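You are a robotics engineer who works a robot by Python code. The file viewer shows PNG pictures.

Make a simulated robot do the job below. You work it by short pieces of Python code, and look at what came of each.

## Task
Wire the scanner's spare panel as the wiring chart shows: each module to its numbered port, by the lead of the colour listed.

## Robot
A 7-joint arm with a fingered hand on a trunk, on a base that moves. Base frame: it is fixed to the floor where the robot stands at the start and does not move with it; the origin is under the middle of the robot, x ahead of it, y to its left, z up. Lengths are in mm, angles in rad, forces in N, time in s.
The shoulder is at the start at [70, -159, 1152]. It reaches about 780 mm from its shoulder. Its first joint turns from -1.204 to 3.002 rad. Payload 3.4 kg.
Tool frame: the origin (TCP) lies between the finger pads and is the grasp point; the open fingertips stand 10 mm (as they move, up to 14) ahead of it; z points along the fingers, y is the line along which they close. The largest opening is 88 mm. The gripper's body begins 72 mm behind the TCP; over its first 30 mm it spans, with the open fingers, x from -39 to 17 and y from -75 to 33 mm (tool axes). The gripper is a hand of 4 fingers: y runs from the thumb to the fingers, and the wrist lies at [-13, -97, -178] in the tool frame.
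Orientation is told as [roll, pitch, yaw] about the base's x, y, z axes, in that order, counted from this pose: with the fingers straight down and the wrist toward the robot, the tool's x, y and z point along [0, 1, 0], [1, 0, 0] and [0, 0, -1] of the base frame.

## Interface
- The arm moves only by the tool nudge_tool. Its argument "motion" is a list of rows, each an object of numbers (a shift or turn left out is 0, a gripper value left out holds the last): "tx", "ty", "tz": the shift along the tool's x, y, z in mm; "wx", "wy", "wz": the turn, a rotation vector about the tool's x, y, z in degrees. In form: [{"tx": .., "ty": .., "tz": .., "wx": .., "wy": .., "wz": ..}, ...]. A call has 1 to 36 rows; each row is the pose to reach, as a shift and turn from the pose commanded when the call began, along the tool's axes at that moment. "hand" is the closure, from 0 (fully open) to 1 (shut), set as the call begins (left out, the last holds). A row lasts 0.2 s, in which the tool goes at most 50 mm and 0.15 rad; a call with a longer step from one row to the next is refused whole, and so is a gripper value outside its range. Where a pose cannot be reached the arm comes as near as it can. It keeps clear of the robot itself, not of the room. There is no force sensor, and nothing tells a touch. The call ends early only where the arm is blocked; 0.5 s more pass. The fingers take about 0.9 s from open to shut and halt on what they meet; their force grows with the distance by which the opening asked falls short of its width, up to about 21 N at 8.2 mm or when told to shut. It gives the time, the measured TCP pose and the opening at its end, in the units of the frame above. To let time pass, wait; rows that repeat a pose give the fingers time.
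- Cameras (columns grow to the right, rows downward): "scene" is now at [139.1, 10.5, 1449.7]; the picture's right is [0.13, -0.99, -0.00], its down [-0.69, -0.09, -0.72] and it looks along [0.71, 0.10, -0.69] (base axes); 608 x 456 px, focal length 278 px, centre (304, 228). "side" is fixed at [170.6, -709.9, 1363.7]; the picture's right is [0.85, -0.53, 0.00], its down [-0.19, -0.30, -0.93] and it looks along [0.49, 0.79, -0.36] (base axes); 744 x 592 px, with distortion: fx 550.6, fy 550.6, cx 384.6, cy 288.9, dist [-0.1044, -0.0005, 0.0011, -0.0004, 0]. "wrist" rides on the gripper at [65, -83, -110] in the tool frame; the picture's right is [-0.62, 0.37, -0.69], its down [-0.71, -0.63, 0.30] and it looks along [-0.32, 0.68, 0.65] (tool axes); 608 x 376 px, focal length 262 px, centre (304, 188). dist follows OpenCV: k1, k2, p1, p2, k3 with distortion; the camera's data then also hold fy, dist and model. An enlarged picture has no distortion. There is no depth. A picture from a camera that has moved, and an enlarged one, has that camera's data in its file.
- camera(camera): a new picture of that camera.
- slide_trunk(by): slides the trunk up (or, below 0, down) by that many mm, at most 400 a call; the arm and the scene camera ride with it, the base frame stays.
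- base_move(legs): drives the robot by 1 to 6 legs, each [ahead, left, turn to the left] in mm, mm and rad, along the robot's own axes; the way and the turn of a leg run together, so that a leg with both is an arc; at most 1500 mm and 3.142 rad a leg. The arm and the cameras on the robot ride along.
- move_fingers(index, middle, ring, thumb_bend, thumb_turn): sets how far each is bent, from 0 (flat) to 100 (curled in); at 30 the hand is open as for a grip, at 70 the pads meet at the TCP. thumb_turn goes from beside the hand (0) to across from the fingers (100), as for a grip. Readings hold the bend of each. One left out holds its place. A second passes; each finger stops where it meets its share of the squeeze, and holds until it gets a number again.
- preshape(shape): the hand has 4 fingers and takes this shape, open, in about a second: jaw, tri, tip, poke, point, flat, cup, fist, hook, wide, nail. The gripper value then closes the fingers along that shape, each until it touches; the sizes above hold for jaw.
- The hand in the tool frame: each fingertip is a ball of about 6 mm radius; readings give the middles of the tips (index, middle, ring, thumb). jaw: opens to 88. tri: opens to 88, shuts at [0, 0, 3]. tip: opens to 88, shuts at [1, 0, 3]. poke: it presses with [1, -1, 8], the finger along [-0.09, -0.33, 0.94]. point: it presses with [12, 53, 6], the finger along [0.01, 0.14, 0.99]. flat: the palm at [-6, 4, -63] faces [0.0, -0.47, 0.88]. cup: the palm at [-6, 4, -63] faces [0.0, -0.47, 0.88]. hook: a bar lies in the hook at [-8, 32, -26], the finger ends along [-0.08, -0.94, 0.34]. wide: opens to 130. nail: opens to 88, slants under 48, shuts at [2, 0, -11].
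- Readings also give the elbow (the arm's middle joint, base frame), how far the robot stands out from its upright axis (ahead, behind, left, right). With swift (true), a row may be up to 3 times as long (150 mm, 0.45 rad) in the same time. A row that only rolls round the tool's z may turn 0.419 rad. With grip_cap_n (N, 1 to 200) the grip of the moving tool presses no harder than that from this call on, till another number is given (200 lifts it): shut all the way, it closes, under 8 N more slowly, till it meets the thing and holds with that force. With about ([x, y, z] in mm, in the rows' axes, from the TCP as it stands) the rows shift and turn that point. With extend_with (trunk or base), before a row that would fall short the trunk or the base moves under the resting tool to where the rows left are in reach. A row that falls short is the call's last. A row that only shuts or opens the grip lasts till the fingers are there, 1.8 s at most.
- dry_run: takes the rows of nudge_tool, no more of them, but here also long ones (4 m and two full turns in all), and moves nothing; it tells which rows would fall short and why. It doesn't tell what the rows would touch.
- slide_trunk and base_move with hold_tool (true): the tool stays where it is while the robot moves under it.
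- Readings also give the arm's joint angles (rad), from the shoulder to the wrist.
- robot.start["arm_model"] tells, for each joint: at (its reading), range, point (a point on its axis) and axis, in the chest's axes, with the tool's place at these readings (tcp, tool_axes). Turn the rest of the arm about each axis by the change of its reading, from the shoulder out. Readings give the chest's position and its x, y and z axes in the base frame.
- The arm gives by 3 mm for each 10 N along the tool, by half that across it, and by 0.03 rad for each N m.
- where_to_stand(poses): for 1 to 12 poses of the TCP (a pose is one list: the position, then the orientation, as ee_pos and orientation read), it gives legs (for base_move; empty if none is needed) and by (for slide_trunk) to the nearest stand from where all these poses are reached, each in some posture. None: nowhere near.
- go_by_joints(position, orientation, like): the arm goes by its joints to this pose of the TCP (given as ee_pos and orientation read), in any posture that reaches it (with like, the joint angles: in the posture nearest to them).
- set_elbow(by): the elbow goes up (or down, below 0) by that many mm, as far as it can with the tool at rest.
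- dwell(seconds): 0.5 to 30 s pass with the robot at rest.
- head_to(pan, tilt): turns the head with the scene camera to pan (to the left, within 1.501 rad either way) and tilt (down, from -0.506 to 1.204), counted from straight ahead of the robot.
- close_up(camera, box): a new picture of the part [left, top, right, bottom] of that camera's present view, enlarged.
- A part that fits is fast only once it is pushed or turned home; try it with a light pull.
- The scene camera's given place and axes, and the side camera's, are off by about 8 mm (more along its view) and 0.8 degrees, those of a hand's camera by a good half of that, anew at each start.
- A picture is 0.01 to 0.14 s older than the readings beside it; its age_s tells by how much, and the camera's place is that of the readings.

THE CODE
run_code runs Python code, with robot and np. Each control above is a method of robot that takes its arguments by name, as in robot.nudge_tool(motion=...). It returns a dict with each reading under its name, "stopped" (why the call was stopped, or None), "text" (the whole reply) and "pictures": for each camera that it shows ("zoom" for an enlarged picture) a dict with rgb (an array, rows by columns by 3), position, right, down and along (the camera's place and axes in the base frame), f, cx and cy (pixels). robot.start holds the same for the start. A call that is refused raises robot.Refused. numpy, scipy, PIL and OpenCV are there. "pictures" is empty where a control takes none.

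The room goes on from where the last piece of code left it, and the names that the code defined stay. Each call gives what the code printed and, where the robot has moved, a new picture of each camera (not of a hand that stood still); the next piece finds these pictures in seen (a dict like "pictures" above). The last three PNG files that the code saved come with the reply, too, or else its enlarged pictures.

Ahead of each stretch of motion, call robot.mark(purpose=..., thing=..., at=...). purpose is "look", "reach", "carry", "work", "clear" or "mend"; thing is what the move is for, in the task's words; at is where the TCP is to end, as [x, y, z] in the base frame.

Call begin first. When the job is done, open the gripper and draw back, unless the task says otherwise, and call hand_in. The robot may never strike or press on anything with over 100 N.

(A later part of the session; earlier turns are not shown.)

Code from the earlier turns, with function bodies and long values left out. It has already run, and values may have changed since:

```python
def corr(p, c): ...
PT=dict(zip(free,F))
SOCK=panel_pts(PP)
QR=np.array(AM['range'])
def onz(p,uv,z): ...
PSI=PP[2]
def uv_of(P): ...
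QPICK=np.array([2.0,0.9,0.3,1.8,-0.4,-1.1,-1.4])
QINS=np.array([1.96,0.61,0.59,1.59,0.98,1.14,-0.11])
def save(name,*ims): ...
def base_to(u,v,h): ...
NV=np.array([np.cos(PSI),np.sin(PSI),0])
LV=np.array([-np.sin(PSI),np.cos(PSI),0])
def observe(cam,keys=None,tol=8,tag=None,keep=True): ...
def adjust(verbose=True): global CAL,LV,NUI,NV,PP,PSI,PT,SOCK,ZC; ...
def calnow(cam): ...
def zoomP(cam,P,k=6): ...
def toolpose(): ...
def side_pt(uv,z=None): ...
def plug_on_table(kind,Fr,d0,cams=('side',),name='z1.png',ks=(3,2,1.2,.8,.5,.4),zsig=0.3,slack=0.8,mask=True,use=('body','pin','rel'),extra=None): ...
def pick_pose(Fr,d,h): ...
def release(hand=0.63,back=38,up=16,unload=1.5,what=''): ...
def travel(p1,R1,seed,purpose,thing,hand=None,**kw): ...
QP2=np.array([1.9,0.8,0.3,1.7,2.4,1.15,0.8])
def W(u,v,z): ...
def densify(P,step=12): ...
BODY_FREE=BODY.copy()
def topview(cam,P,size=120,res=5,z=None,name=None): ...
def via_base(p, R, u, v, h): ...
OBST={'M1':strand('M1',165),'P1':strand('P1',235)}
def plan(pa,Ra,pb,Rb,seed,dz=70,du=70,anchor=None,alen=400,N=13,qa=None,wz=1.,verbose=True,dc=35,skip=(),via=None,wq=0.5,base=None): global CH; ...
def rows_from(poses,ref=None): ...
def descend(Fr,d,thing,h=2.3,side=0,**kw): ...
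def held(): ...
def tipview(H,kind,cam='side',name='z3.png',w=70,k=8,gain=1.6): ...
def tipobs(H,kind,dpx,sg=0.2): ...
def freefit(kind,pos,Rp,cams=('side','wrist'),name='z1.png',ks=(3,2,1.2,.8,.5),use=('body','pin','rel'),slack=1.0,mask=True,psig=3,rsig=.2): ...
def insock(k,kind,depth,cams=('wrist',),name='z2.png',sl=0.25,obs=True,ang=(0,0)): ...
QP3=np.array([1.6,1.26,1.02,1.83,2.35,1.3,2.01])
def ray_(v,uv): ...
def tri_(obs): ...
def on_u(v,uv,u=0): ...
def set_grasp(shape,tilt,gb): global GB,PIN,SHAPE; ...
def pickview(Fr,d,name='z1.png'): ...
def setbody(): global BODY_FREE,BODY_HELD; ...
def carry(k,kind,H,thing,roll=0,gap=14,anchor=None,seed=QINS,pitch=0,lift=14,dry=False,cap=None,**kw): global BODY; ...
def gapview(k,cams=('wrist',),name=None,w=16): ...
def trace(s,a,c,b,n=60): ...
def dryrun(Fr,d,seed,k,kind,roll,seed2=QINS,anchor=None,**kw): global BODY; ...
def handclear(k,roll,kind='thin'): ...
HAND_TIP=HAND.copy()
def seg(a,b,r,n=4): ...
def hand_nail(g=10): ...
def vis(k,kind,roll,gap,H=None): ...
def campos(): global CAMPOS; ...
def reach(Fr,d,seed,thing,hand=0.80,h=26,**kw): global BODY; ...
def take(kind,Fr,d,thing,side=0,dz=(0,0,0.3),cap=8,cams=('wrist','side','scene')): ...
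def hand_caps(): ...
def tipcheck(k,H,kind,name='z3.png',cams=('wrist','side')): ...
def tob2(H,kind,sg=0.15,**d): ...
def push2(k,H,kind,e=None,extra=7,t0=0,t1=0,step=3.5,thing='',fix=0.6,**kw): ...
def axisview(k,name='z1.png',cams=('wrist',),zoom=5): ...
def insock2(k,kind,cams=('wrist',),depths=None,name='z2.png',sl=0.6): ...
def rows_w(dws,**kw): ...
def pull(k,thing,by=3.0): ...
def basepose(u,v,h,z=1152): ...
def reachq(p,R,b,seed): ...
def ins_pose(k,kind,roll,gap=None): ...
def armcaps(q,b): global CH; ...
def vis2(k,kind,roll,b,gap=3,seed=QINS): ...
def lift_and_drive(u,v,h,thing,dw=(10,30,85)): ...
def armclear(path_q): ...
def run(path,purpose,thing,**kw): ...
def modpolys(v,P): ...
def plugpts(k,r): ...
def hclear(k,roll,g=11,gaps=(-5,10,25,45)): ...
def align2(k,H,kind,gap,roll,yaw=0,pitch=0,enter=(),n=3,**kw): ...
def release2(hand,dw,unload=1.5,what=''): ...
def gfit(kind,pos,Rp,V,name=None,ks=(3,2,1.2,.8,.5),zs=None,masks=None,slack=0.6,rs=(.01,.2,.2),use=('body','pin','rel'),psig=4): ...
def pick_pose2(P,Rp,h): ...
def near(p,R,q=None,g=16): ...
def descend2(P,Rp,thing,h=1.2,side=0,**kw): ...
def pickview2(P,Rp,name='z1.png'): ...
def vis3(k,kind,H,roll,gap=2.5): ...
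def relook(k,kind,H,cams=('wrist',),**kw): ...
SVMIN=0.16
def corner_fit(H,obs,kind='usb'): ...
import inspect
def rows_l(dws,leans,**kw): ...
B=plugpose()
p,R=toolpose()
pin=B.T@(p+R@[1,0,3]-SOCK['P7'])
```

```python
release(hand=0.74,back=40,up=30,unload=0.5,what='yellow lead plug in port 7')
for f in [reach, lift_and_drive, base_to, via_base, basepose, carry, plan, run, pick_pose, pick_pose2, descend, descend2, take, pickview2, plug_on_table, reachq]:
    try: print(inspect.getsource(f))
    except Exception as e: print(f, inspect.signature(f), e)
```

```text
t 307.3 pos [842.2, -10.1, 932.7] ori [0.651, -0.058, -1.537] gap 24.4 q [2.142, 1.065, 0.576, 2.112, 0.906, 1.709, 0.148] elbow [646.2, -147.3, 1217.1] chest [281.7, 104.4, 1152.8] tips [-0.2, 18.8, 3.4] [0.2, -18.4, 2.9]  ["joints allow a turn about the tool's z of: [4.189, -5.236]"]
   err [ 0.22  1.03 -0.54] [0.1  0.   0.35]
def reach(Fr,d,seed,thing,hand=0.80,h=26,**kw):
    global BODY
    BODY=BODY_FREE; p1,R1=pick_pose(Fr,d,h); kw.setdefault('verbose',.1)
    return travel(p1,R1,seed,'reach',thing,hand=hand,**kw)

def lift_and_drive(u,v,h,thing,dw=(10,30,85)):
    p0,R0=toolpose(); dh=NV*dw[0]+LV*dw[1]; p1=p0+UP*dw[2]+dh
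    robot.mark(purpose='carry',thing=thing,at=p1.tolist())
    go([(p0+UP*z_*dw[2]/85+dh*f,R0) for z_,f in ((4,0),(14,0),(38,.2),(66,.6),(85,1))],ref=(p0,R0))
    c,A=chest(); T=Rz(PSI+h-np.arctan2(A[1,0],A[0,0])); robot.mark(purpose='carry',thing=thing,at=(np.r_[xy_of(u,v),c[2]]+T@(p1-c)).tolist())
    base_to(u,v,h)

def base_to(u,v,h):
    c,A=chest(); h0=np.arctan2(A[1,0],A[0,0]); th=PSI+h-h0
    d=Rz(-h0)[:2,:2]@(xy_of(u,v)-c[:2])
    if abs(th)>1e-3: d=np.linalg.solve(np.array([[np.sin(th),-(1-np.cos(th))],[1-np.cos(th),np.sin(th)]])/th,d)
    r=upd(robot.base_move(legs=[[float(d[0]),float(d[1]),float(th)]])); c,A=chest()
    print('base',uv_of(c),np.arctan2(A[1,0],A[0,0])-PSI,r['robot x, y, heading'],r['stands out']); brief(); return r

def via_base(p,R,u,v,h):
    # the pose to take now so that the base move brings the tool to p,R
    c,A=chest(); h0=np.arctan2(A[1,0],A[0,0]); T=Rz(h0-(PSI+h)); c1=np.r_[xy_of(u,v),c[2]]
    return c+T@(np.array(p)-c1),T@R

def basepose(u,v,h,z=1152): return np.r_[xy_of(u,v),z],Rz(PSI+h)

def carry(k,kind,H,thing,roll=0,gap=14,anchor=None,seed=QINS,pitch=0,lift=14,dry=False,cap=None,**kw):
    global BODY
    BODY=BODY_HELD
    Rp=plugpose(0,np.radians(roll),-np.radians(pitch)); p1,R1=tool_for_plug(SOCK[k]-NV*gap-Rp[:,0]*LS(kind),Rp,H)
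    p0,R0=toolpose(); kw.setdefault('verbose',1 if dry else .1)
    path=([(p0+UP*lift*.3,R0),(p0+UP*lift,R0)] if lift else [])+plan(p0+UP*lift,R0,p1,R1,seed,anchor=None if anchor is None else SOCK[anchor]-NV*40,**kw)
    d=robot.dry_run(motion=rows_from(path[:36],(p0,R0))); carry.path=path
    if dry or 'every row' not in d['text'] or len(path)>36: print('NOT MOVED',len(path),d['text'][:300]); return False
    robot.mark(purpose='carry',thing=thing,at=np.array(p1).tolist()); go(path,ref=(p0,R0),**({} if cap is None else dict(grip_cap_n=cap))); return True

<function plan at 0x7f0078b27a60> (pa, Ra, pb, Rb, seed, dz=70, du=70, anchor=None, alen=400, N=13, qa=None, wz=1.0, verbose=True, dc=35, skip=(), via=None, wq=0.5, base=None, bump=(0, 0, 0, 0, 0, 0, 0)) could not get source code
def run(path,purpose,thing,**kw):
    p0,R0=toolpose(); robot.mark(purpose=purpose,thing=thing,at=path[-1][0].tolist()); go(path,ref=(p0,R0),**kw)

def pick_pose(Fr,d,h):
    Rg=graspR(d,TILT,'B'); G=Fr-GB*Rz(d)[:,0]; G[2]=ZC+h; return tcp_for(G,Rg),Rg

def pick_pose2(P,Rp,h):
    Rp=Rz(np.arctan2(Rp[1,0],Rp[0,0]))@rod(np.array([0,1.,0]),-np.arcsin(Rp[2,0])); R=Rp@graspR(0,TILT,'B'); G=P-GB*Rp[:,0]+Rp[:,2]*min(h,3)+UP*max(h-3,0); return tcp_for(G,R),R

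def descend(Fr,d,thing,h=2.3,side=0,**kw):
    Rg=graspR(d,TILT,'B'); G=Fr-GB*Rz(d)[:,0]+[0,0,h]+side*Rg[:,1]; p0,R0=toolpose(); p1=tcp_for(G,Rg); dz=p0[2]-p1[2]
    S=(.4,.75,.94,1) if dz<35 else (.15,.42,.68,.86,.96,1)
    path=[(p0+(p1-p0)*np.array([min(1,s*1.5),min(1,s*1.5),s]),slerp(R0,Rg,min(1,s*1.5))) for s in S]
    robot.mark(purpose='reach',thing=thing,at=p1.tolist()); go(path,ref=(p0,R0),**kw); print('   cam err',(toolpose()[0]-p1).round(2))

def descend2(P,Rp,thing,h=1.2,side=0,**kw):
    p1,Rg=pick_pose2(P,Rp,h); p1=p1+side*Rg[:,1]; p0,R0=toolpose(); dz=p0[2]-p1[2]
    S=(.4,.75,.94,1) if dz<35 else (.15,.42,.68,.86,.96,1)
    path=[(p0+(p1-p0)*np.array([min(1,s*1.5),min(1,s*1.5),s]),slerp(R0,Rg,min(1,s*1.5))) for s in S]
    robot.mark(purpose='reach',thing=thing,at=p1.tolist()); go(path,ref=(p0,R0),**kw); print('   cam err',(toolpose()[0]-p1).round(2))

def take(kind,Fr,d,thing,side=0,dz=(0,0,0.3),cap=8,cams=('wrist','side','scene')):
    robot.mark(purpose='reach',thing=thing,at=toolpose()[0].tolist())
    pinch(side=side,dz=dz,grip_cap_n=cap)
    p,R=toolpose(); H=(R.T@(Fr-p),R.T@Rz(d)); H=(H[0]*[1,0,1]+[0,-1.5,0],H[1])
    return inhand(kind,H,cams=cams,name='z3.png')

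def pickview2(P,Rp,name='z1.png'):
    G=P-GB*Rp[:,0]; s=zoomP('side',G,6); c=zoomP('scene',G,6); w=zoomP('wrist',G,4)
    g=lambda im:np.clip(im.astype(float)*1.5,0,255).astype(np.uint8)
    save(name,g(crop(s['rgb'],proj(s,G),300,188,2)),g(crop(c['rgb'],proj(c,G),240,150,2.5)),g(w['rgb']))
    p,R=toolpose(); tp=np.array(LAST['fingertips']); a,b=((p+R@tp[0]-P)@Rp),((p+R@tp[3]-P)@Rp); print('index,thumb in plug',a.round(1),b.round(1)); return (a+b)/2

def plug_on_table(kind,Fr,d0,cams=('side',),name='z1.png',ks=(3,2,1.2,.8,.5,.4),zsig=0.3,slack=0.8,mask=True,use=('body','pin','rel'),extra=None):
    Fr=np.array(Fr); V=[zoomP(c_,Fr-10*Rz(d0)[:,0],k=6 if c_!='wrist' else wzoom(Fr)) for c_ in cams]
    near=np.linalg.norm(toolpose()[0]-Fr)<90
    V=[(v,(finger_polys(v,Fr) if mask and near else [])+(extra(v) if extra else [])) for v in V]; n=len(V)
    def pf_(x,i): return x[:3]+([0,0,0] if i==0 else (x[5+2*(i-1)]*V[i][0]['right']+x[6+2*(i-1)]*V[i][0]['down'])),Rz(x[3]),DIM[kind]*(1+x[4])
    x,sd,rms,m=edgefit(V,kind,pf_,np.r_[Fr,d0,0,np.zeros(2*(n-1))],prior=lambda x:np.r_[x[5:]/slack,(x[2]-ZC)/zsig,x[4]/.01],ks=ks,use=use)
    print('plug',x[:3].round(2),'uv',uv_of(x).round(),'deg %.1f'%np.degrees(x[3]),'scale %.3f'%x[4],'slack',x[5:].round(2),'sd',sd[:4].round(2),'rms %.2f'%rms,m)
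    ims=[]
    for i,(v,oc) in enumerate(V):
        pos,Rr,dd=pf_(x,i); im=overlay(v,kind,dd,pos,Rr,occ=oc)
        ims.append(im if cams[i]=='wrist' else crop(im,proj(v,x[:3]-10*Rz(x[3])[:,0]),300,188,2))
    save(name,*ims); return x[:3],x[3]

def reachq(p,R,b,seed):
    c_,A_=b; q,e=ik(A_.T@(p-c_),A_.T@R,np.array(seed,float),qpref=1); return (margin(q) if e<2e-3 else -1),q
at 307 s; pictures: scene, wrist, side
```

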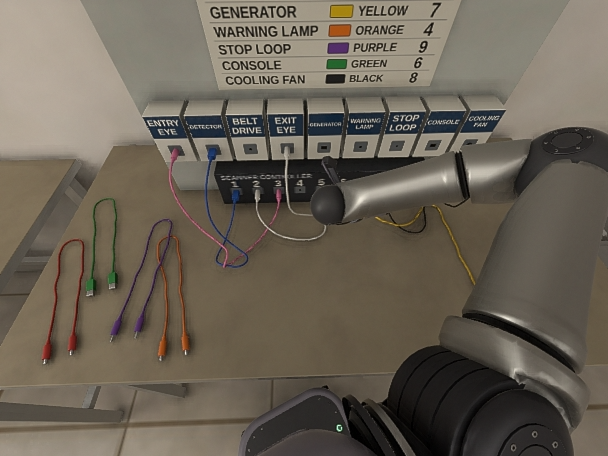

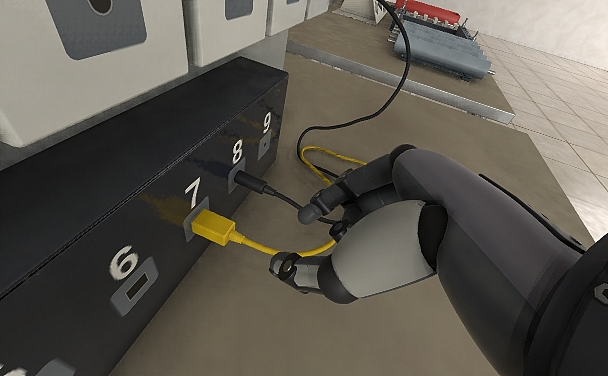

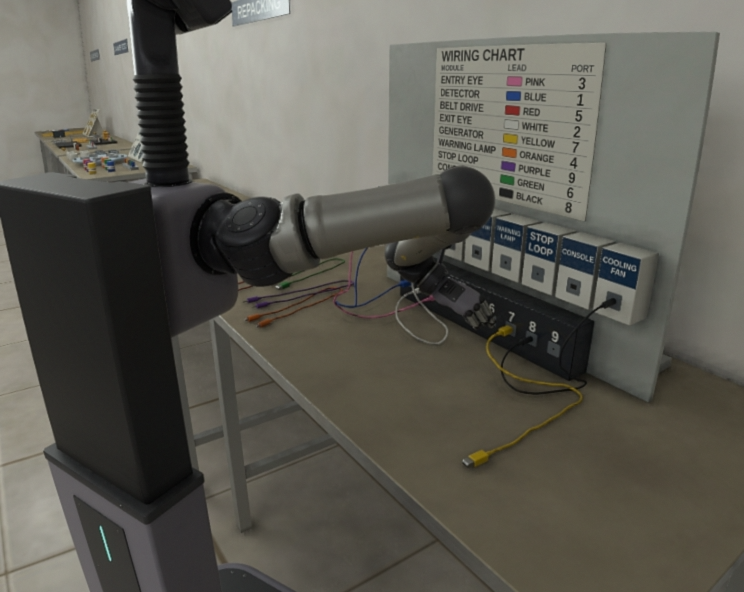

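```python
OBST['plugs']=np.r_[OBST['plugs'],plugpts('P7',8)]
print({k:(np.array(v).round(0).tolist()) for k,v in PT.items()})
for k in ['purple','orange','red','green']:
    try: print(k,[uv_of(np.r_[p_[:2],0]).round() for p_ in PT[k]])
    except Exception as e: print(k,e)
c=robot.close_up(camera='scene',box=[20,180,260,380])['pictures']['zoom']
s=robot.close_up(camera='side',box=[225,240,375,350])['pictures']['zoom']
save('z1.png',np.clip(c['rgb']*1.3,0,255).astype(np.uint8)); save('z2.png',np.clip(s['rgb']*1.5,0,255).astype(np.uint8))
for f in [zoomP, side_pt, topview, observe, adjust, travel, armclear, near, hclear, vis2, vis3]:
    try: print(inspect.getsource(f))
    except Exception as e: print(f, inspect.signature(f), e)
```

```text
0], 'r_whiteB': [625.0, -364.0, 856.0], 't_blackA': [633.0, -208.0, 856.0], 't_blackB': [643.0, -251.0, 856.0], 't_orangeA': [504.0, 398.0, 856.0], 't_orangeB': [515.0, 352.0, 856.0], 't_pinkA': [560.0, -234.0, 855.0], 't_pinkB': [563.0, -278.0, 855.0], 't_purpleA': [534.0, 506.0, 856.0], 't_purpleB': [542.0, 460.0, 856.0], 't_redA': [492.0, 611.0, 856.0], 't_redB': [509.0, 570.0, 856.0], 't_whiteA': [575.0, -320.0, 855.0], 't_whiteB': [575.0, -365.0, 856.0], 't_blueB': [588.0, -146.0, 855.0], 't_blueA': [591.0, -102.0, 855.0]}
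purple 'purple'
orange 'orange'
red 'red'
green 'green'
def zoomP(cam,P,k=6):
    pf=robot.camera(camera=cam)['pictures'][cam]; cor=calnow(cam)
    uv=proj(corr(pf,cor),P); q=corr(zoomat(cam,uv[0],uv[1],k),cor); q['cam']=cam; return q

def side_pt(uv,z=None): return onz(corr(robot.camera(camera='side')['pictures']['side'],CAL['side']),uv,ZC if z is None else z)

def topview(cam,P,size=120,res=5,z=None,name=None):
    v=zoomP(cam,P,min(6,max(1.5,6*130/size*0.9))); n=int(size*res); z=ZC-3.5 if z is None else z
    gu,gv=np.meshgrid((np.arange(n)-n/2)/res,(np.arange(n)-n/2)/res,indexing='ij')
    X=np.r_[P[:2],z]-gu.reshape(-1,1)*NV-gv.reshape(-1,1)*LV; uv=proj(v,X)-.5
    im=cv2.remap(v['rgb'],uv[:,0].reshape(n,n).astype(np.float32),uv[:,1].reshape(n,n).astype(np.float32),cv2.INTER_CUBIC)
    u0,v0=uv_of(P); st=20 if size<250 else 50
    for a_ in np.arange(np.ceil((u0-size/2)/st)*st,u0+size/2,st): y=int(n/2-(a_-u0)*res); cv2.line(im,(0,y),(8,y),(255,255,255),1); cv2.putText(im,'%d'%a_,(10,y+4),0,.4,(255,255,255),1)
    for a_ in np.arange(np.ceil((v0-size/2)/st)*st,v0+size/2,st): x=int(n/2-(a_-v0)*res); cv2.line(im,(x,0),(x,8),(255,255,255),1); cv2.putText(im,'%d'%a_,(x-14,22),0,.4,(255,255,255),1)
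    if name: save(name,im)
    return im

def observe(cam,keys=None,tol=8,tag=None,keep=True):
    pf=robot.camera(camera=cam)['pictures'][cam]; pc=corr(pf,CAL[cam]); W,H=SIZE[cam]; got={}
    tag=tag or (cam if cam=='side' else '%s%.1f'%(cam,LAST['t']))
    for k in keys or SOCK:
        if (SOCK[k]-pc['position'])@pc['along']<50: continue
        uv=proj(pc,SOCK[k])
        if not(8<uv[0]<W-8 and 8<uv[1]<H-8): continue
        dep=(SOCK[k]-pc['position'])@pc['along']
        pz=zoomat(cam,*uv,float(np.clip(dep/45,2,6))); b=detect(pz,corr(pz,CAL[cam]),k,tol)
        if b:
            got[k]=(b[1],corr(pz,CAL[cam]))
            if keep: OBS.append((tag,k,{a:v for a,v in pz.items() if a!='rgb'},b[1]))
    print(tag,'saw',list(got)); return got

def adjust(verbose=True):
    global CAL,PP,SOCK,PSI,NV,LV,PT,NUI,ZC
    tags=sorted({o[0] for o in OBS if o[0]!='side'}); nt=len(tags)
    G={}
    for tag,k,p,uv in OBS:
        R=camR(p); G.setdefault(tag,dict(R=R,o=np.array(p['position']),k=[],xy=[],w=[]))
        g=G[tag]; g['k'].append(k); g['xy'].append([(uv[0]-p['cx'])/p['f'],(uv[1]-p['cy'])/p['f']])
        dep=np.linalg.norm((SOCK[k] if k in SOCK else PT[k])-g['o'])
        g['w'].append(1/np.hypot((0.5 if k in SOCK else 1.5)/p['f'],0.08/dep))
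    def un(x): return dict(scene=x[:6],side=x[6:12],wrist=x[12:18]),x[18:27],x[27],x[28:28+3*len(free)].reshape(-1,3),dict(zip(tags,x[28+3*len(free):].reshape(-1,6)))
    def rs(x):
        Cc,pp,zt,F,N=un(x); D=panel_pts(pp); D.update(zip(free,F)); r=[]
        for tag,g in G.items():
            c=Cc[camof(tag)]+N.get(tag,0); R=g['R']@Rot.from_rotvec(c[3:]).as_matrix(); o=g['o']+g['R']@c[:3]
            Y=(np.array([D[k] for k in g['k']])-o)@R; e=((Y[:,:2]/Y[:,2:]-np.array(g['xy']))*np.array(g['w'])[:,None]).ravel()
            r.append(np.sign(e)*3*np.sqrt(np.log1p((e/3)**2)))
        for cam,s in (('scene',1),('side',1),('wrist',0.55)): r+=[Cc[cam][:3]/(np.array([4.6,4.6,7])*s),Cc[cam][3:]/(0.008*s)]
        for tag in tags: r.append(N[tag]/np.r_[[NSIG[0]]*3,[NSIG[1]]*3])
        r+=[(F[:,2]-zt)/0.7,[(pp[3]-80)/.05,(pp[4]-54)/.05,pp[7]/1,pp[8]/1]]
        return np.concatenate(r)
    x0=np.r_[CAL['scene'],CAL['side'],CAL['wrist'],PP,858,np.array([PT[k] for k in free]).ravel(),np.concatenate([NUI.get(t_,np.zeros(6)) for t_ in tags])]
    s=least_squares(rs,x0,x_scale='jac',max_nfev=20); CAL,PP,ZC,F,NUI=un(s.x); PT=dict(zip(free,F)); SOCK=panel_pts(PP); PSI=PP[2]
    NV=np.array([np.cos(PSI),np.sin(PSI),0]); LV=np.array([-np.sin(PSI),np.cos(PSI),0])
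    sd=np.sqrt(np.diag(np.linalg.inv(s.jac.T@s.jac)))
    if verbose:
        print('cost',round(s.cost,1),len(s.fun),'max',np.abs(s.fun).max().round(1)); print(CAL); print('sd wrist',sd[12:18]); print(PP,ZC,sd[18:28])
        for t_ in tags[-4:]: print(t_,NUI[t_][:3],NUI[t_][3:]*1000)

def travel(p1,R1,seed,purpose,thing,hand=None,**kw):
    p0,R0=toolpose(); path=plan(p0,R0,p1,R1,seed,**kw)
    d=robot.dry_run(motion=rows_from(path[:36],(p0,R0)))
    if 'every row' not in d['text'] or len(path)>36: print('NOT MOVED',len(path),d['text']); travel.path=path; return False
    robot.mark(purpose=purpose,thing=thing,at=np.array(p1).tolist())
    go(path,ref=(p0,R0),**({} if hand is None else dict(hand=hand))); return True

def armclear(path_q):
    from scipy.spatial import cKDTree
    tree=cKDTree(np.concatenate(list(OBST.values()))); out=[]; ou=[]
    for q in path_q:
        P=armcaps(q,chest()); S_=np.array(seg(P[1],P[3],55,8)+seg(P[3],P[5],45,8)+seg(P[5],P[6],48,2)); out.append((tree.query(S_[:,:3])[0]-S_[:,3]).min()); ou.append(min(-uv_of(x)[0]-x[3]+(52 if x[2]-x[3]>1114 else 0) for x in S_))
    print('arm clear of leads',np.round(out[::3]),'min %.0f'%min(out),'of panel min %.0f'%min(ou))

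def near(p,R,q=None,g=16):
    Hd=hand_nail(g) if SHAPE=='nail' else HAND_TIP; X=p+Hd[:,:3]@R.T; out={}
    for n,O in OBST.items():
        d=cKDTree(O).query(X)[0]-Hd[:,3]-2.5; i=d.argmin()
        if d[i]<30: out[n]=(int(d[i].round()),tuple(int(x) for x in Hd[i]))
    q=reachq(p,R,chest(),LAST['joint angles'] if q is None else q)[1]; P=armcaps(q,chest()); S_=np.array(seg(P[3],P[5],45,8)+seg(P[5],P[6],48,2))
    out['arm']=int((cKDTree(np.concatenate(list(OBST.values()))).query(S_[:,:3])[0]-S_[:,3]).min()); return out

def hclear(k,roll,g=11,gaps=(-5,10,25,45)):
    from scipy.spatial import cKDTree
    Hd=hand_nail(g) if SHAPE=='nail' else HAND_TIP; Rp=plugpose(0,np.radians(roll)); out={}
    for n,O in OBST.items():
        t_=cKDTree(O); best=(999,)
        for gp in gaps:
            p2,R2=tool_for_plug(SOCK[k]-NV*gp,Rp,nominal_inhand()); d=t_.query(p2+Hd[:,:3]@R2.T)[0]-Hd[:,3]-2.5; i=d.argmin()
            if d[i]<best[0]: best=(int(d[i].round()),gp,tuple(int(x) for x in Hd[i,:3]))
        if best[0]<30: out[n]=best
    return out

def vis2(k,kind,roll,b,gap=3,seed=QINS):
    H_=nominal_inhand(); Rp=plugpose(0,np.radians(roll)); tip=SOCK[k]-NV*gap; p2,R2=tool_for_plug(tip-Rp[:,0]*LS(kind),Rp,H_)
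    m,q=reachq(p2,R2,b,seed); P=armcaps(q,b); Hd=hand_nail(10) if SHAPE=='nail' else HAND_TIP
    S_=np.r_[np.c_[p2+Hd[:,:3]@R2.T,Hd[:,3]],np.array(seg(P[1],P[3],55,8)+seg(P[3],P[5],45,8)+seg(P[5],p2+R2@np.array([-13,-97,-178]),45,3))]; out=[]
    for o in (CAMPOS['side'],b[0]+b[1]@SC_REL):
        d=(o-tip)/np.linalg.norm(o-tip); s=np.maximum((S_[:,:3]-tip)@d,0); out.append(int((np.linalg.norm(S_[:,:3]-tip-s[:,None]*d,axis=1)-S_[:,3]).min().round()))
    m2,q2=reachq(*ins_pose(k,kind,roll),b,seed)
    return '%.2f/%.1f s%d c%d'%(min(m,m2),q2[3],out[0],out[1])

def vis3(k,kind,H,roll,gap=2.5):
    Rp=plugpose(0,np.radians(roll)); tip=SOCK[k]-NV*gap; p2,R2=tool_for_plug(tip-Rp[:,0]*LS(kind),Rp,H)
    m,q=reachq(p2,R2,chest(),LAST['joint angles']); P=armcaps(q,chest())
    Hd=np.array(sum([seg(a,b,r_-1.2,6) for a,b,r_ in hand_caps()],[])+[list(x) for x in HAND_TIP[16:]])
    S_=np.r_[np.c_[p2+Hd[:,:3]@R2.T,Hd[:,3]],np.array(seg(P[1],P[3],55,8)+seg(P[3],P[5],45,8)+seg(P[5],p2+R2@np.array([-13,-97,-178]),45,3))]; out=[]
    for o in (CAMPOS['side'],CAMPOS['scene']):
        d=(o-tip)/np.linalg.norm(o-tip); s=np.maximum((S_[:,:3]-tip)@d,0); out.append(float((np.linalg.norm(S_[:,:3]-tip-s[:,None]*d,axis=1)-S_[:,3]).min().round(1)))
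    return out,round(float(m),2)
at 307 s; pictures: z1.png, z2.png
```

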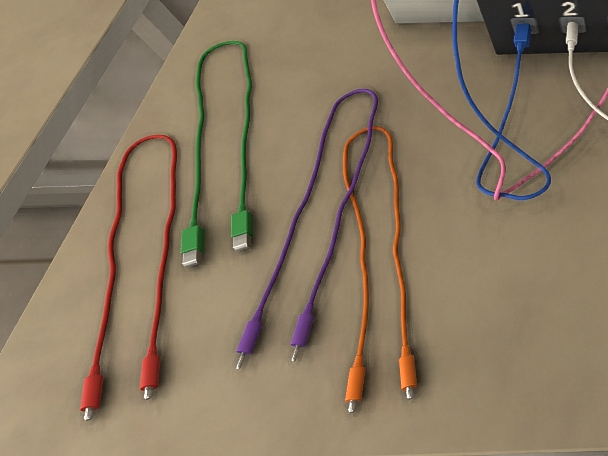

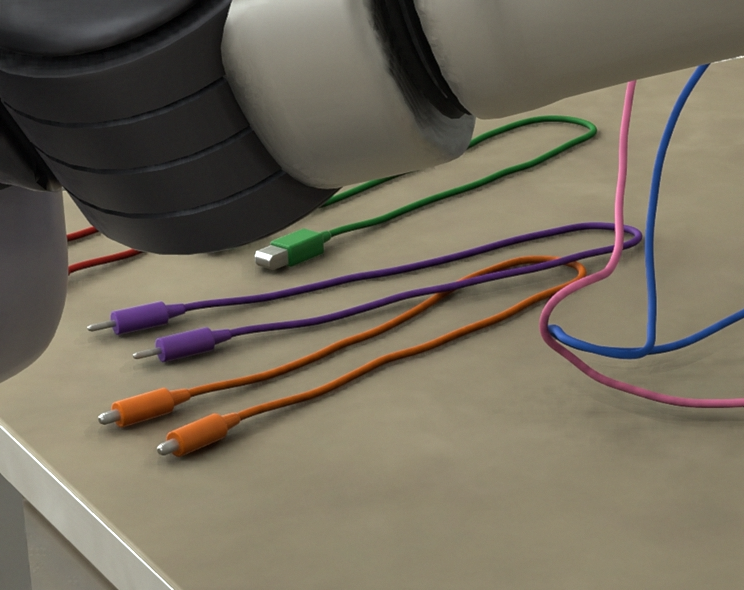

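```python
observe('scene'); adjust(False)
cc=corr(c,calnow('scene'))
def lay(pts,z=None): return np.array([onz(cc,p_,ZC-3.5 if z is None else z) for p_ in pts])
LEAD={}
LEAD['purple']=lay([(239,369),(245,350),(255,318),(275,275),(293,230),(311,185),(321,145),(334,108),(350,94),(366,91),(377,101),(370,130),(358,175),(338,215),(325,265),(307,312),(299,345),(293,361)])
LEAD['orange']=lay([(352,412),(354,398),(358,364),(365,310),(364,260),(356,210),(346,175),(348,145),(362,132),(380,129),(391,145),(396,200),(397,250),(402,310),(406,356),(409,386),(410,398)])
LEAD['green']=lay([(190,266),(191,251),(194,226),(199,180),(201,120),(200,75),(210,52),(230,43),(245,48),(249,90),(246,150),(243,211),(241,235),(240,250)])
LEAD['red']=lay([(87,420),(89,405),(95,376),(104,320),(112,260),(117,200),(124,160),(142,140),(162,136),(174,146),(172,220),(162,290),(152,356),(149,386),(148,398)])
for k,P in LEAD.items(): print(k,[tuple(int(x) for x in uv_of(p_)) for p_ in P],'len %.0f'%np.linalg.norm(np.diff(P,axis=0),axis=1).sum())
print(QPICK,QP2,QP3,QINS,SVMIN)
```

```text
scene307.3 saw ['M2', 'P4', 'M4', 'M5', 'M6', 'M7']
purple [(-347, 432), (-331, 432), (-303, 433), (-264, 429), (-218, 427), (-169, 424), (-120, 428), (-72, 428), (-53, 415), (-49, 398), (-64, 382), (-103, 380), (-158, 379), (-203, 387), (-255, 385), (-299, 388), (-328, 387), (-342, 388)] len 617
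orange [(-384, 326), (-373, 327), (-346, 331), (-299, 336), (-251, 349), (-198, 371), (-158, 391), (-121, 399), (-105, 388), (-102, 370), (-123, 353), (-189, 333), (-242, 320), (-300, 303), (-341, 291), (-365, 283), (-375, 280)] len 603
green [(-252, 512), (-237, 517), (-211, 525), (-159, 541), (-83, 569), (-20, 595), (14, 597), (28, 579), (19, 558), (-43, 531), (-124, 506), (-196, 483), (-222, 475), (-237, 471)] len 600
red [(-383, 542), (-372, 546), (-349, 553), (-301, 568), (-244, 588), (-179, 614), (-132, 629), (-108, 622), (-103, 602), (-116, 584), (-204, 549), (-275, 528), (-334, 511), (-358, 503), (-368, 500)] len 599
[ 2.   0.9  0.3  1.8 -0.4 -1.1 -1.4] [1.9  0.8  0.3  1.7  2.4  1.15 0.8 ] [1.6  1.26 1.02 1.83 2.35 1.3  2.01] [ 1.96  0.61  0.59  1.59  0.98  1.14 -0.11] 0.16
at 307 s; pictures: 2337_zoom.png, 2338_zoom.png, 2339_zoom.png
```

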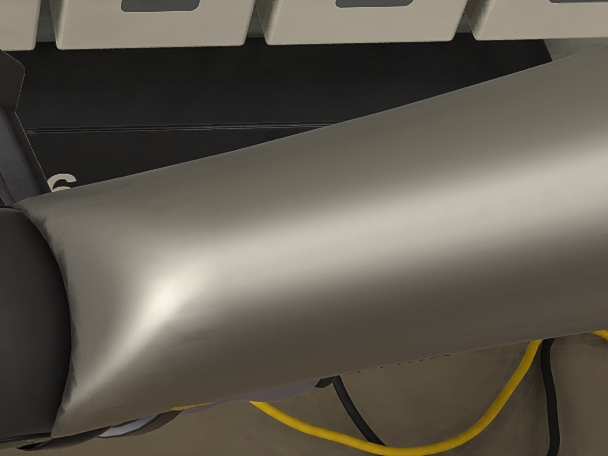

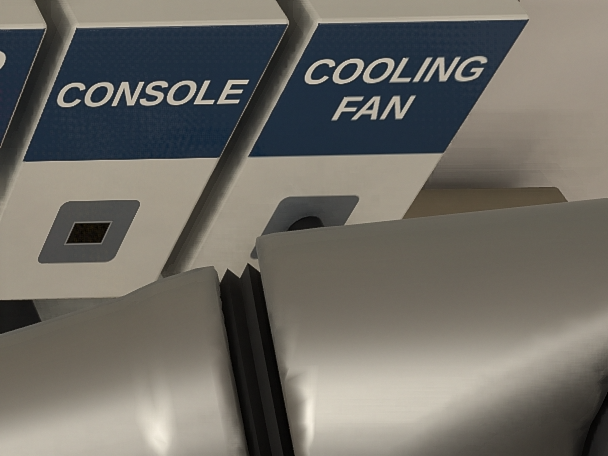

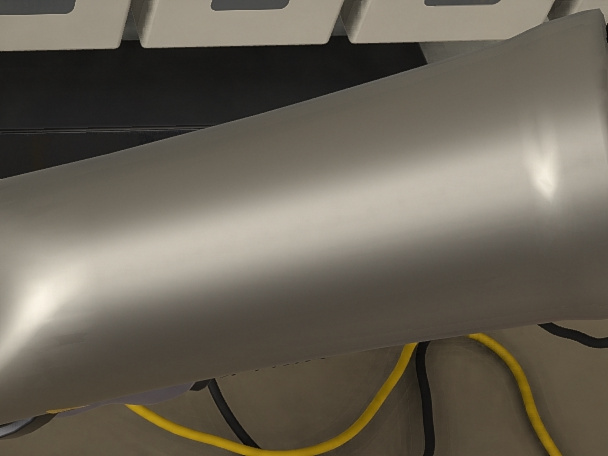

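```python
set_grasp('nail',35,19); setbody(); HAND=hand_nail(16)
FrB=W(-328,387,ZC); dB=PSI+np.pi
pp=pick_pose(FrB,dB,1.5)
print(QR.round(2))
for u0 in (-625,):
  for h in (0.0,0.2,0.42,0.6,0.8):
    for v0 in (50,100,150,200,250,300,350):
        b=basepose(u0,v0,h); o=[]
        for sd in (QP3,QPICK):
            m,q=reachq(*pp,b,sd); o.append('%.2f/%.1f'%(m,q[3]))
        o.append('|')
        for k,kind,roll in (('P9','thin',0),('P9','thin',30),('M6','thin',0),('M7','usb',0),('P6','usb',0)):
            o.append(k+' '+vis2(k,kind,roll,b))
        print(u0,h,v0,*o)
```

```text
[[-1.15  2.97]
 [-0.4   2.57]
 [-2.57  2.57]
 [ 0.03  2.51]
 [-2.86  2.86]
 [-2.01  2.01]
 [-3.    3.  ]]
-625 0.0 50 -1.00/0.8 -1.00/0.8 | P9 0.86/1.5 s-5 c-32 P9 0.87/1.5 s-8 c-5 M6 0.69/1.6 s-6 c-27 M7 0.71/1.6 s-1 c-40 P6 0.55/1.4 s-2 c-41
-625 0.0 100 0.21/1.1 0.18/1.1 | P9 0.88/1.5 s-5 c-30 P9 0.94/1.4 s-8 c3 M6 0.70/1.6 s-6 c-35 M7 0.73/1.6 s-1 c-39 P6 0.66/1.5 s-2 c-34
-625 0.0 150 0.29/1.3 0.33/1.3 | P9 0.94/1.4 s-5 c-32 P9 1.04/1.3 s-8 c5 M6 0.72/1.6 s-6 c-44 M7 0.76/1.5 s-1 c-31 P6 0.77/1.5 s-2 c-39
-625 0.0 200 0.33/1.5 0.46/1.5 | P9 0.98/1.4 s-5 c-35 P9 1.07/1.2 s-8 c5 M6 0.74/1.5 s-6 c-35 M7 0.79/1.4 s-1 c-23 P6 0.87/1.5 s-2 c-30
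-625 0.0 250 0.37/1.6 0.58/1.6 | P9 1.00/1.2 s-5 c-29 P9 0.94/1.0 s-8 c5 M6 0.77/1.5 s-6 c-28 M7 0.80/1.3 s-1 c-13 P6 0.88/1.5 s-2 c-32
-625 0.0 300 0.43/1.7 0.71/1.7 | P9 1.02/1.1 s-5 c-20 P9 0.60/0.6 s-8 c6 M6 0.79/1.3 s-6 c-19 M7 0.82/1.1 s-1 c-4 P6 0.93/1.5 s-2 c-31
-625 0.0 350 0.49/1.8 0.73/1.8 | P9 0.75/0.8 s-5 c-11 P9 -1.00/0.1 s-8 c7 M6 0.81/1.2 s-6 c-9 M7 0.74/0.8 s-1 c3 P6 0.98/1.4 s-2 c-36
-625 0.2 50 0.24/1.0 0.25/1.0 | P9 0.72/1.7 s-5 c-34 P9 0.75/1.6 s-8 c0 M6 0.57/1.8 s-6 c-34 M7 0.51/1.8 s-1 c-43 P6 0.73/1.6 s-2 c-30
-625 0.2 100 0.25/1.3 0.39/1.3 | P9 0.75/1.6 s-5 c-28 P9 0.83/1.6 s-8 c5 M6 0.53/1.8 s-6 c-40 M7 0.52/1.7 s-1 c-33 P6 0.76/1.6 s-2 c-40
-625 0.2 150 0.28/1.5 0.53/1.5 | P9 0.82/1.6 s-5 c-34 P9 0.94/1.5 s-8 c6 M6 0.50/1.7 s-6 c-39 M7 0.59/1.6 s-1 c-27 P6 0.73/1.7 s-2 c-32
-625 0.2 200 0.33/1.6 0.66/1.6 | P9 0.85/1.5 s-5 c-32 P9 0.96/1.3 s-8 c5 M6 0.54/1.7 s-6 c-32 M7 0.69/1.5 s-1 c-17 P6 0.72/1.7 s-2 c-35
-625 0.2 250 0.38/1.8 0.74/1.8 | P9 0.87/1.3 s-5 c-24 P9 0.97/1.1 s-8 c6 M6 0.63/1.6 s-6 c-23 M7 0.80/1.4 s-1 c-7 P6 0.75/1.7 s-2 c-26
-625 0.2 300 0.43/1.9 0.65/1.9 | P9 0.87/1.2 s-5 c-15 P9 0.77/0.8 s-8 c6 M6 0.73/1.5 s-6 c-13 M7 0.82/1.2 s-1 c1 P6 0.80/1.6 s-2 c-34
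-625 0.2 350 0.51/1.9 0.58/1.9 | P9 0.89/0.9 s-5 c-6 P9 -1.00/0.1 s-8 c7 M6 0.84/1.3 s-6 c-3 M7 0.78/0.9 s-1 c6 P6 0.85/1.5 s-2 c-34
-625 0.42 50 0.22/1.3 0.49/1.3 | P9 0.59/1.8 s-5 c-24 P9 0.66/1.7 s-8 c4 M6 0.24/1.9 s-6 c-36 M7 0.33/1.9 s-1 c-37 P6 0.67/1.7 s-2 c-29
-625 0.42 100 0.25/1.5 0.63/1.5 | P9 0.60/1.7 s-5 c-39 P9 0.75/1.7 s-8 c5 M6 0.27/1.9 s-6 c-43 M7 0.43/1.8 s-1 c-31 P6 0.61/1.8 s-2 c-34
-625 0.42 150 0.29/1.7 0.78/1.7 | P9 0.63/1.7 s-5 c-34 P9 0.71/1.5 s-8 c5 M6 0.37/1.8 s-6 c-34 M7 0.54/1.7 s-1 c-22 P6 0.59/1.8 s-2 c-37
-625 0.42 200 0.34/1.8 0.70/1.8 | P9 0.66/1.6 s-5 c-27 P9 0.70/1.4 s-8 c6 M6 0.47/1.8 s-6 c-27 M7 0.65/1.6 s-1 c-11 P6 0.60/1.8 s-2 c-24
-625 0.42 250 0.39/1.9 0.59/1.9 | P9 0.65/1.4 s-5 c-18 P9 0.73/1.1 s-8 c6 M6 0.58/1.7 s-6 c-17 M7 0.68/1.4 s-1 c-2 P6 0.56/1.8 s-2 c-38
-625 0.42 300 0.46/2.0 0.50/2.0 | P9 0.64/1.2 s-5 c-9 P9 0.80/0.8 s-8 c7 M6 0.68/1.5 s-6 c-7 M7 0.70/1.2 s-1 c5 P6 0.61/1.7 s-2 c-35
-625 0.42 350 0.45/2.1 0.45/2.1 | P9 0.68/1.0 s-5 c-1 P9 -1.00/0.4 s-8 c8 M6 0.68/1.4 s-6 c1 M7 0.76/0.9 s-1 c8 P6 0.66/1.6 s-2 c-30
-625 0.6 50 0.22/1.5 0.71/1.5 | P9 0.55/1.9 s-5 c-34 P9 0.55/1.8 s-8 c5 M6 0.21/2.0 s-6 c-45 M7 0.37/1.9 s-1 c-47 P6 0.56/1.9 s-2 c-28
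-625 0.6 100 0.26/1.7 0.85/1.7 | P9 0.61/1.8 s-5 c-42 P9 0.50/1.7 s-8 c5 M6 0.31/2.0 s-6 c-39 M7 0.41/1.8 s-1 c-46 P6 0.52/1.9 s-2 c-29
-625 0.6 150 0.31/1.8 0.70/1.8 | P9 0.67/1.7 s-5 c-34 P9 0.47/1.5 s-8 c5 M6 0.41/1.9 s-6 c-54 M7 0.35/1.7 s-1 c-35 P6 0.52/1.9 s-2 c-25
-625 0.6 200 0.36/1.9 0.57/1.9 | P9 0.64/1.6 s-5 c-33 P9 0.47/1.4 s-8 c6 M6 0.39/1.8 s-6 c-41 M7 0.28/1.6 s-1 c-26 P6 0.54/1.9 s-2 c-31
-625 0.6 250 0.42/2.0 0.48/2.0 | P9 0.60/1.4 s-5 c-32 P9 0.50/1.1 s-8 c6 M6 0.32/1.7 s-6 c-31 M7 0.24/1.4 s-1 c-21 P6 0.60/1.8 s-2 c-40
-625 0.6 300 0.41/2.1 0.41/2.1 | P9 0.51/1.2 s-5 c-22 P9 0.57/0.8 s-8 c7 M6 0.26/1.5 s-6 c-22 M7 0.45/1.2 s-1 c-49 P6 0.68/1.7 s-2 c-36
-625 0.6 350 0.37/2.1 0.37/2.1 | P9 0.35/0.9 s-5 c-8 P9 -1.00/0.2 s-8 c8 M6 0.26/1.3 s-6 c-22 M7 0.61/0.9 s-1 c-37 P6 0.65/1.6 s-2 c-33
-625 0.8 50 0.24/1.6 0.87/1.6 | P9 0.52/1.9 s-5 c-46 P9 0.31/1.8 s-8 c4 M6 0.37/2.0 s-6 c-42 M7 0.38/1.9 s-1 c-40 P6 0.47/1.9 s-2 c-18
-625 0.8 100 0.29/1.8 0.70/1.8 | P9 0.61/1.8 s-5 c-44 P9 0.28/1.7 s-8 c5 M6 0.42/2.0 s-6 c-36 M7 0.29/1.8 s-1 c-42 P6 0.45/2.0 s-2 c-46
-625 0.8 150 0.33/1.9 0.57/1.9 | P9 0.64/1.7 s-5 c-41 P9 0.27/1.5 s-8 c5 M6 0.34/1.9 s-6 c-41 M7 0.19/1.7 s-1 c-40 P6 0.47/1.9 s-2 c-50
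-625 0.8 200 0.38/2.1 0.46/2.1 | P9 0.59/1.6 s-5 c-35 P9 0.28/1.3 s-8 c6 M6 0.25/1.8 s-6 c-41 M7 0.07/1.6 s-1 c-35 P6 0.51/1.9 s-2 c-47
-625 0.8 250 0.38/2.1 0.38/2.1 | P9 0.49/1.4 s-5 c-39 P9 0.33/1.0 s-8 c6 M6 0.15/1.7 s-6 c-38 M7 0.11/1.4 s-1 c-9 P6 0.59/1.8 s-2 c-45
-625 0.8 300 0.33/2.2 0.33/2.2 | P9 0.23/1.1 s-5 c-38 P9 0.41/0.6 s-8 c7 M6 0.05/1.5 s-6 c-36 M7 -1.00/1.1 s-1 c-40 P6 0.65/1.7 s-2 c-42
-625 0.8 350 0.31/2.2 0.31/2.2 | P9 -1.00/0.9 s-5 c-35 P9 -1.00/0.3 s-8 c8 M6 0.05/1.3 s-6 c-10 M7 -1.00/1.0 s-1 c-43 P6 0.60/1.6 s-2 c-37
at 307 s; pictures: none, as the robot has not moved
```

```python
def bestq(p,R,b,seeds=(QP3,QPICK,QP2,QINS)):
    r=[reachq(p,R,b,s_) for s_ in seeds]; return r
for bb in ((-650,260,0.42),(-660,250,0.25)):
    b=basepose(*bb); print('BASE',bb)
    print('  ',*[k+' '+vis2(k,kind,roll,b) for k,kind,roll in (('P9','thin',0),('P9','thin',20),('M6','thin',0),('M7','usb',0),('P6','usb',0),('P4','fat',60),('P5','fat',40),('M5','fat',0),('M2','fat',0),('M4','usb',0))])
    for nm,(u,v,d) in dict(purpleB=(-328,387,180),greenB=(-222,475,195),redB=(-358,503,197),orangeB=(-365,283,197),yellow=(-305,-325,165)).items():
        print('  ',nm,['%.2f/%.1f'%(m,q[3]) for m,q in bestq(*pick_pose(W(u,v,ZC),PSI+np.radians(d),1.5),b,(QP3,QPICK))])
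    for d in (70,100,130,160,190):
        print('  d',d,[ '%d: %s'%(v,'|'.join('%.2f'%m for m,q in bestq(*pick_pose(W(-310,v,ZC),PSI+np.radians(d),1.5),b,(QP3,QPICK,QINS)))) for v in (-150,-50,50,150,250)])
```

```text
BASE (-650, 260, 0.42)
   P9 0.70/1.2 s-5 c-21 P9 0.83/1.1 s-2 c7 M6 0.63/1.5 s-6 c-16 M7 0.78/1.3 s-1 c-3 P6 0.71/1.6 s-2 c-35 P4 0.84/1.6 s4 c-2 P5 0.83/1.6 s-4 c-1 M5 0.47/1.7 s-5 c-29 M2 0.52/1.7 s1 c-18 M4 0.33/1.8 s-3 c-40
   purpleB ['0.42/1.9', '0.66/1.9']
   greenB ['0.61/0.8', '0.60/0.8']
   redB ['0.42/1.4', '0.66/1.4']
   orangeB ['0.52/2.0', '0.52/2.0']
   yellow ['-1.00/0.2', '-1.00/0.2']
  d 70 ['-150: -1.00|0.52|0.50', '-50: -1.00|0.42|0.42', '50: 0.05|0.10|0.10', '150: -1.00|-1.00|-1.00', '250: -1.00|-1.00|-1.00']
  d 100 ['-150: 0.17|0.46|0.42', '-50: 0.10|0.60|0.54', '50: 0.15|0.35|0.36', '150: 0.10|0.09|0.10', '250: -1.00|-1.00|-1.00']
  d 130 ['-150: 0.36|0.39|0.29', '-50: 0.32|0.62|0.48', '50: 0.34|0.59|0.59', '150: 0.33|0.33|0.33', '250: 0.19|0.15|0.05']
  d 160 ['-150: 0.17|0.32|0.14', '-50: 0.43|0.63|0.37', '50: 0.59|0.58|0.54', '150: 0.55|0.52|0.50', '250: 0.45|0.45|0.45']
  d 190 ['-150: 0.20|0.33|0.15', '-50: 0.34|0.62|0.61', '50: 0.54|0.58|0.57', '150: 0.52|0.70|-1.00', '250: 0.55|0.67|0.67']
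BASE (-660, 250, 0.25)
   P9 0.89/1.2 s-5 c-28 P9 0.94/1.0 s-2 c6 M6 0.69/1.4 s-6 c-21 M7 0.81/1.2 s-1 c-9 P6 0.88/1.5 s-2 c-32 P4 0.95/1.5 s4 c-4 P5 0.93/1.5 s-4 c-2 M5 0.59/1.6 s-5 c-34 M2 0.65/1.5 s1 c-23 M4 0.59/1.6 s-3 c-35
   purpleB ['0.41/1.7', '0.85/1.7']
   greenB ['-1.00/0.5', '-1.00/0.5']
   redB ['0.47/1.2', '0.43/1.2']
   orangeB ['0.63/1.8', '0.68/1.8']
   yellow ['-1.00/0.5', '-1.00/0.6']
  d 70 ['-150: 0.20|0.69|0.65', '-50: 0.24|0.35|0.35', '50: 0.07|0.07|0.07', '150: -1.00|-1.00|-1.00', '250: -1.00|-1.00|-1.00']
  d 100 ['-150: 0.35|0.64|0.55', '-50: 0.34|0.65|0.65', '50: 0.33|0.33|0.33', '150: 0.11|0.11|0.11', '250: -1.00|-1.00|-1.00']
  d 130 ['-150: 0.46|0.56|0.35', '-50: 0.54|0.65|0.55', '50: 0.58|0.57|0.59', '150: 0.38|0.38|0.38', '250: 0.28|0.28|0.28']
  d 160 ['-150: 0.26|0.36|0.36', '-50: 0.38|0.64|0.63', '50: 0.42|0.55|0.54', '150: 0.47|0.63|0.63', '250: 0.47|0.57|0.57']
  d 190 ['-150: 0.18|0.30|0.30', '-50: 0.37|0.53|0.51', '50: 0.53|0.72|0.70', '150: 0.55|0.82|0.82', '250: 0.59|0.83|0.83']
at 307 s; pictures: none, as the robot has not moved
```

```python
ys=[(490,345,890),(487,358,875),(495,372,864),(520,382,858),(560,386,853),(578,390,853),(580,398,852),(560,412,852),(535,432,852),(505,447,852),(485,456,854),(468,463,855)]
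OBST['yellow']=densify([SOCK['P7']-NV*38]+[side_pt((x,y),z) for x,y,z in ys]); print([tuple(int(x) for x in uv_of(P)) for P in OBST['yellow'][::4]])
BB=(-642,268,0.42)
set_grasp('tip',35,19); setbody(); HAND=HAND_TIP; BODY=BODY_FREE
set_grasp('nail',35,19)
FrB,dB=plug_on_table('thin',W(-328,387,ZC),PSI+np.pi,cams=('side','scene'))
p1,R1=pick_pose(FrB,dB,75); pv,Rv=via_base(p1,R1,*BB); print(uv_of(pv),pv[2])
p0,R0=toolpose()
for sd in (QP3,QPICK):
    path=plan(p0,R0,pv,Rv,sd,verbose=1); print(len(path),robot.dry_run(motion=rows_from(path[:36],(p0,R0)))['text'][:200]); armclear(plan.em); print(plan.clear)
```

```text
[(-38, -107), (-71, -122), (-95, -145), (-100, -179), (-85, -215), (-54, -242), (-25, -271), (-27, -302), (-65, -311), (-108, -316), (-152, -323), (-197, -326), (-241, -324), (-283, -323)]
plug [554.41 461.47 855.43] uv [-330.  385.] deg 184.3 scale -0.005 slack [-0.6  -0.07] sd [0.21 0.59 0.26 0.  ] rms 0.71 193
[-299.014  162.875] 920.5705681608111
rows 27 cost 6.5 q end [1.78 0.97 1.01 2.02 2.45 0.72 2.63] emulated [1.78 0.97 1.01 2.02 2.44 0.73 2.63] min margin 0.27 min clear z 55 u 61 lead 31
   0 [ -77. -104.] 933.0 dir [1.   0.01 0.05] clear z 67 u 61 lead 31 
   4 [-118.  -80.] 936.0 dir [ 0.93 -0.37  0.01] clear z 70 u 83 lead 60 
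   8 [-161.  -41.] 936.0 dir [ 0.64 -0.75 -0.17] clear z 70 u 108 lead 87 
   12 [-203.    6.] 937.0 dir [ 0.17 -0.93 -0.33] clear z 71 u 127 lead 83 
   16 [-240.   57.] 939.0 dir [-0.35 -0.85 -0.38] clear z 73 u 117 lead 80 
   20 [-271.  109.] 938.0 dir [-0.79 -0.55 -0.28] clear z 71 u 118 lead 69 
   24 [-295.  155.] 924.0 dir [-0.99 -0.15 -0.05] clear z 58 u 131 lead 45 
   26 [-299.  163.] 921.0 dir [-1.   -0.07  0.  ] clear z 55 u 135 lead 42 
27 every row is in reach
fingertips at the last pose, as now bent (base frame): [[597.0, 261.0, 918.0], [629.0, 242.0, 950.0], [644.0, 241.0, 947.0], [600.0, 225.0, 918.0]]
arm clear of leads [92. 97. 94. 89. 85. 82. 79. 75. 68.] min 66 of panel min 116
(array([67.358, 68.656, 70.201, 70.515, 70.279, 70.11 , 70.023, 69.996, 70.051, 70.202, 70.451, 70.792, 71.206, 71.669, 72.147, 72.595, 72.936, 73.085, 72.955,
       72.409, 71.15 , 68.87 , 65.552, 61.297, 57.718, 55.525, 54.557]), array([ 60.722,  68.428,  74.412,  79.113,  83.463,  88.388,  94.037, 100.424, 107.627, 115.655, 124.465, 130.167, 126.957, 123.975, 121.331, 119.129, 117.46 ,
       116.418, 116.096, 116.583, 117.886, 120.022, 123.16 , 127.507, 131.468, 134.042, 135.218]), array([31.211, 33.99 , 40.478, 49.112, 60.053, 72.817, 87.141, 90.204, 87.483, 85.117, 84.136, 84.127, 83.069, 82.143, 81.331, 80.587, 79.843, 79.002, 78.141,
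       76.107, 68.722, 61.607, 54.738, 48.468, 44.529, 42.572, 41.805]))
rows 28 cost 10.0 q end [ 2.23  0.58  0.39  2.02  0.24 -0.61 -1.27] emulated [ 2.23  0.58  0.38  2.02  0.25 -0.61 -1.28] min margin 0.23 min clear z 55 u 62 lead 32
   0 [-78. -97.] 934.0 dir [1.   0.05 0.02] clear z 68 u 62 lead 32 
   4 [-136.   16.] 937.0 dir [ 0.87  0.42 -0.25] clear z 71 u 113 lead 35 
   8 [-168.  118.] 939.0 dir [ 0.54  0.82 -0.18] clear z 73 u 141 lead 35 
   12 [-171.  176.] 953.0 dir [0.1  0.99 0.08] clear z 87 u 125 lead 36 
   16 [-193.  201.] 965.0 dir [-0.38  0.89  0.24] clear z 96 u 129 lead 35 
   20 [-239.  200.] 954.0 dir [-0.8   0.57  0.19] clear z 87 u 156 lead 36 
   24 [-286.  175.] 929.0 dir [-0.99  0.1   0.03] clear z 63 u 138 lead 36 
   27 [-299.  163.] 921.0 dir [-1.   -0.07  0.  ] clear z 55 u 135 lead 42 
28 every row is in reach
fingertips at the last pose, as now bent (base frame): [[597.0, 261.0, 918.0], [629.0, 242.0, 949.0], [644.0, 241.0, 947.0], [600.0, 225.0, 918.0]]
arm clear of leads [ 90.  92. 102. 102.  90.  79.  73.  70.  71.  66.] min 66 of panel min 118
(array([67.523, 69.36 , 71.408, 71.416, 70.628, 70.043, 69.98 , 70.779, 72.693, 75.614, 79.225, 83.227, 87.339, 91.278, 93.276, 94.818, 95.688, 95.345, 93.571,
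       90.712, 86.972, 82.544, 76.541, 69.946, 63.327, 58.504, 55.74 , 54.557]), array([ 62.23 ,  74.579,  89.257, 101.474, 113.317, 125.773, 138.195, 142.373, 140.735, 137.132, 132.678, 128.356, 125.031, 123.288, 123.338, 125.27 , 129.073,
       134.79 , 142.33 , 151.264, 155.829, 150.957, 145.818, 141.226, 137.918, 136.251, 135.505, 135.218]), array([32.086, 44.569, 59.91 , 46.088, 34.824, 35.02 , 36.001, 34.188, 34.772, 34.341, 39.865, 41.157, 35.797, 34.452, 35.309, 35.18 , 34.545, 34.561, 35.132,
       34.965, 36.106, 35.127, 34.363, 35.644, 35.97 , 38.448, 40.678, 41.805]))
at 307 s; pictures: scene, wrist, side, z1.png
```

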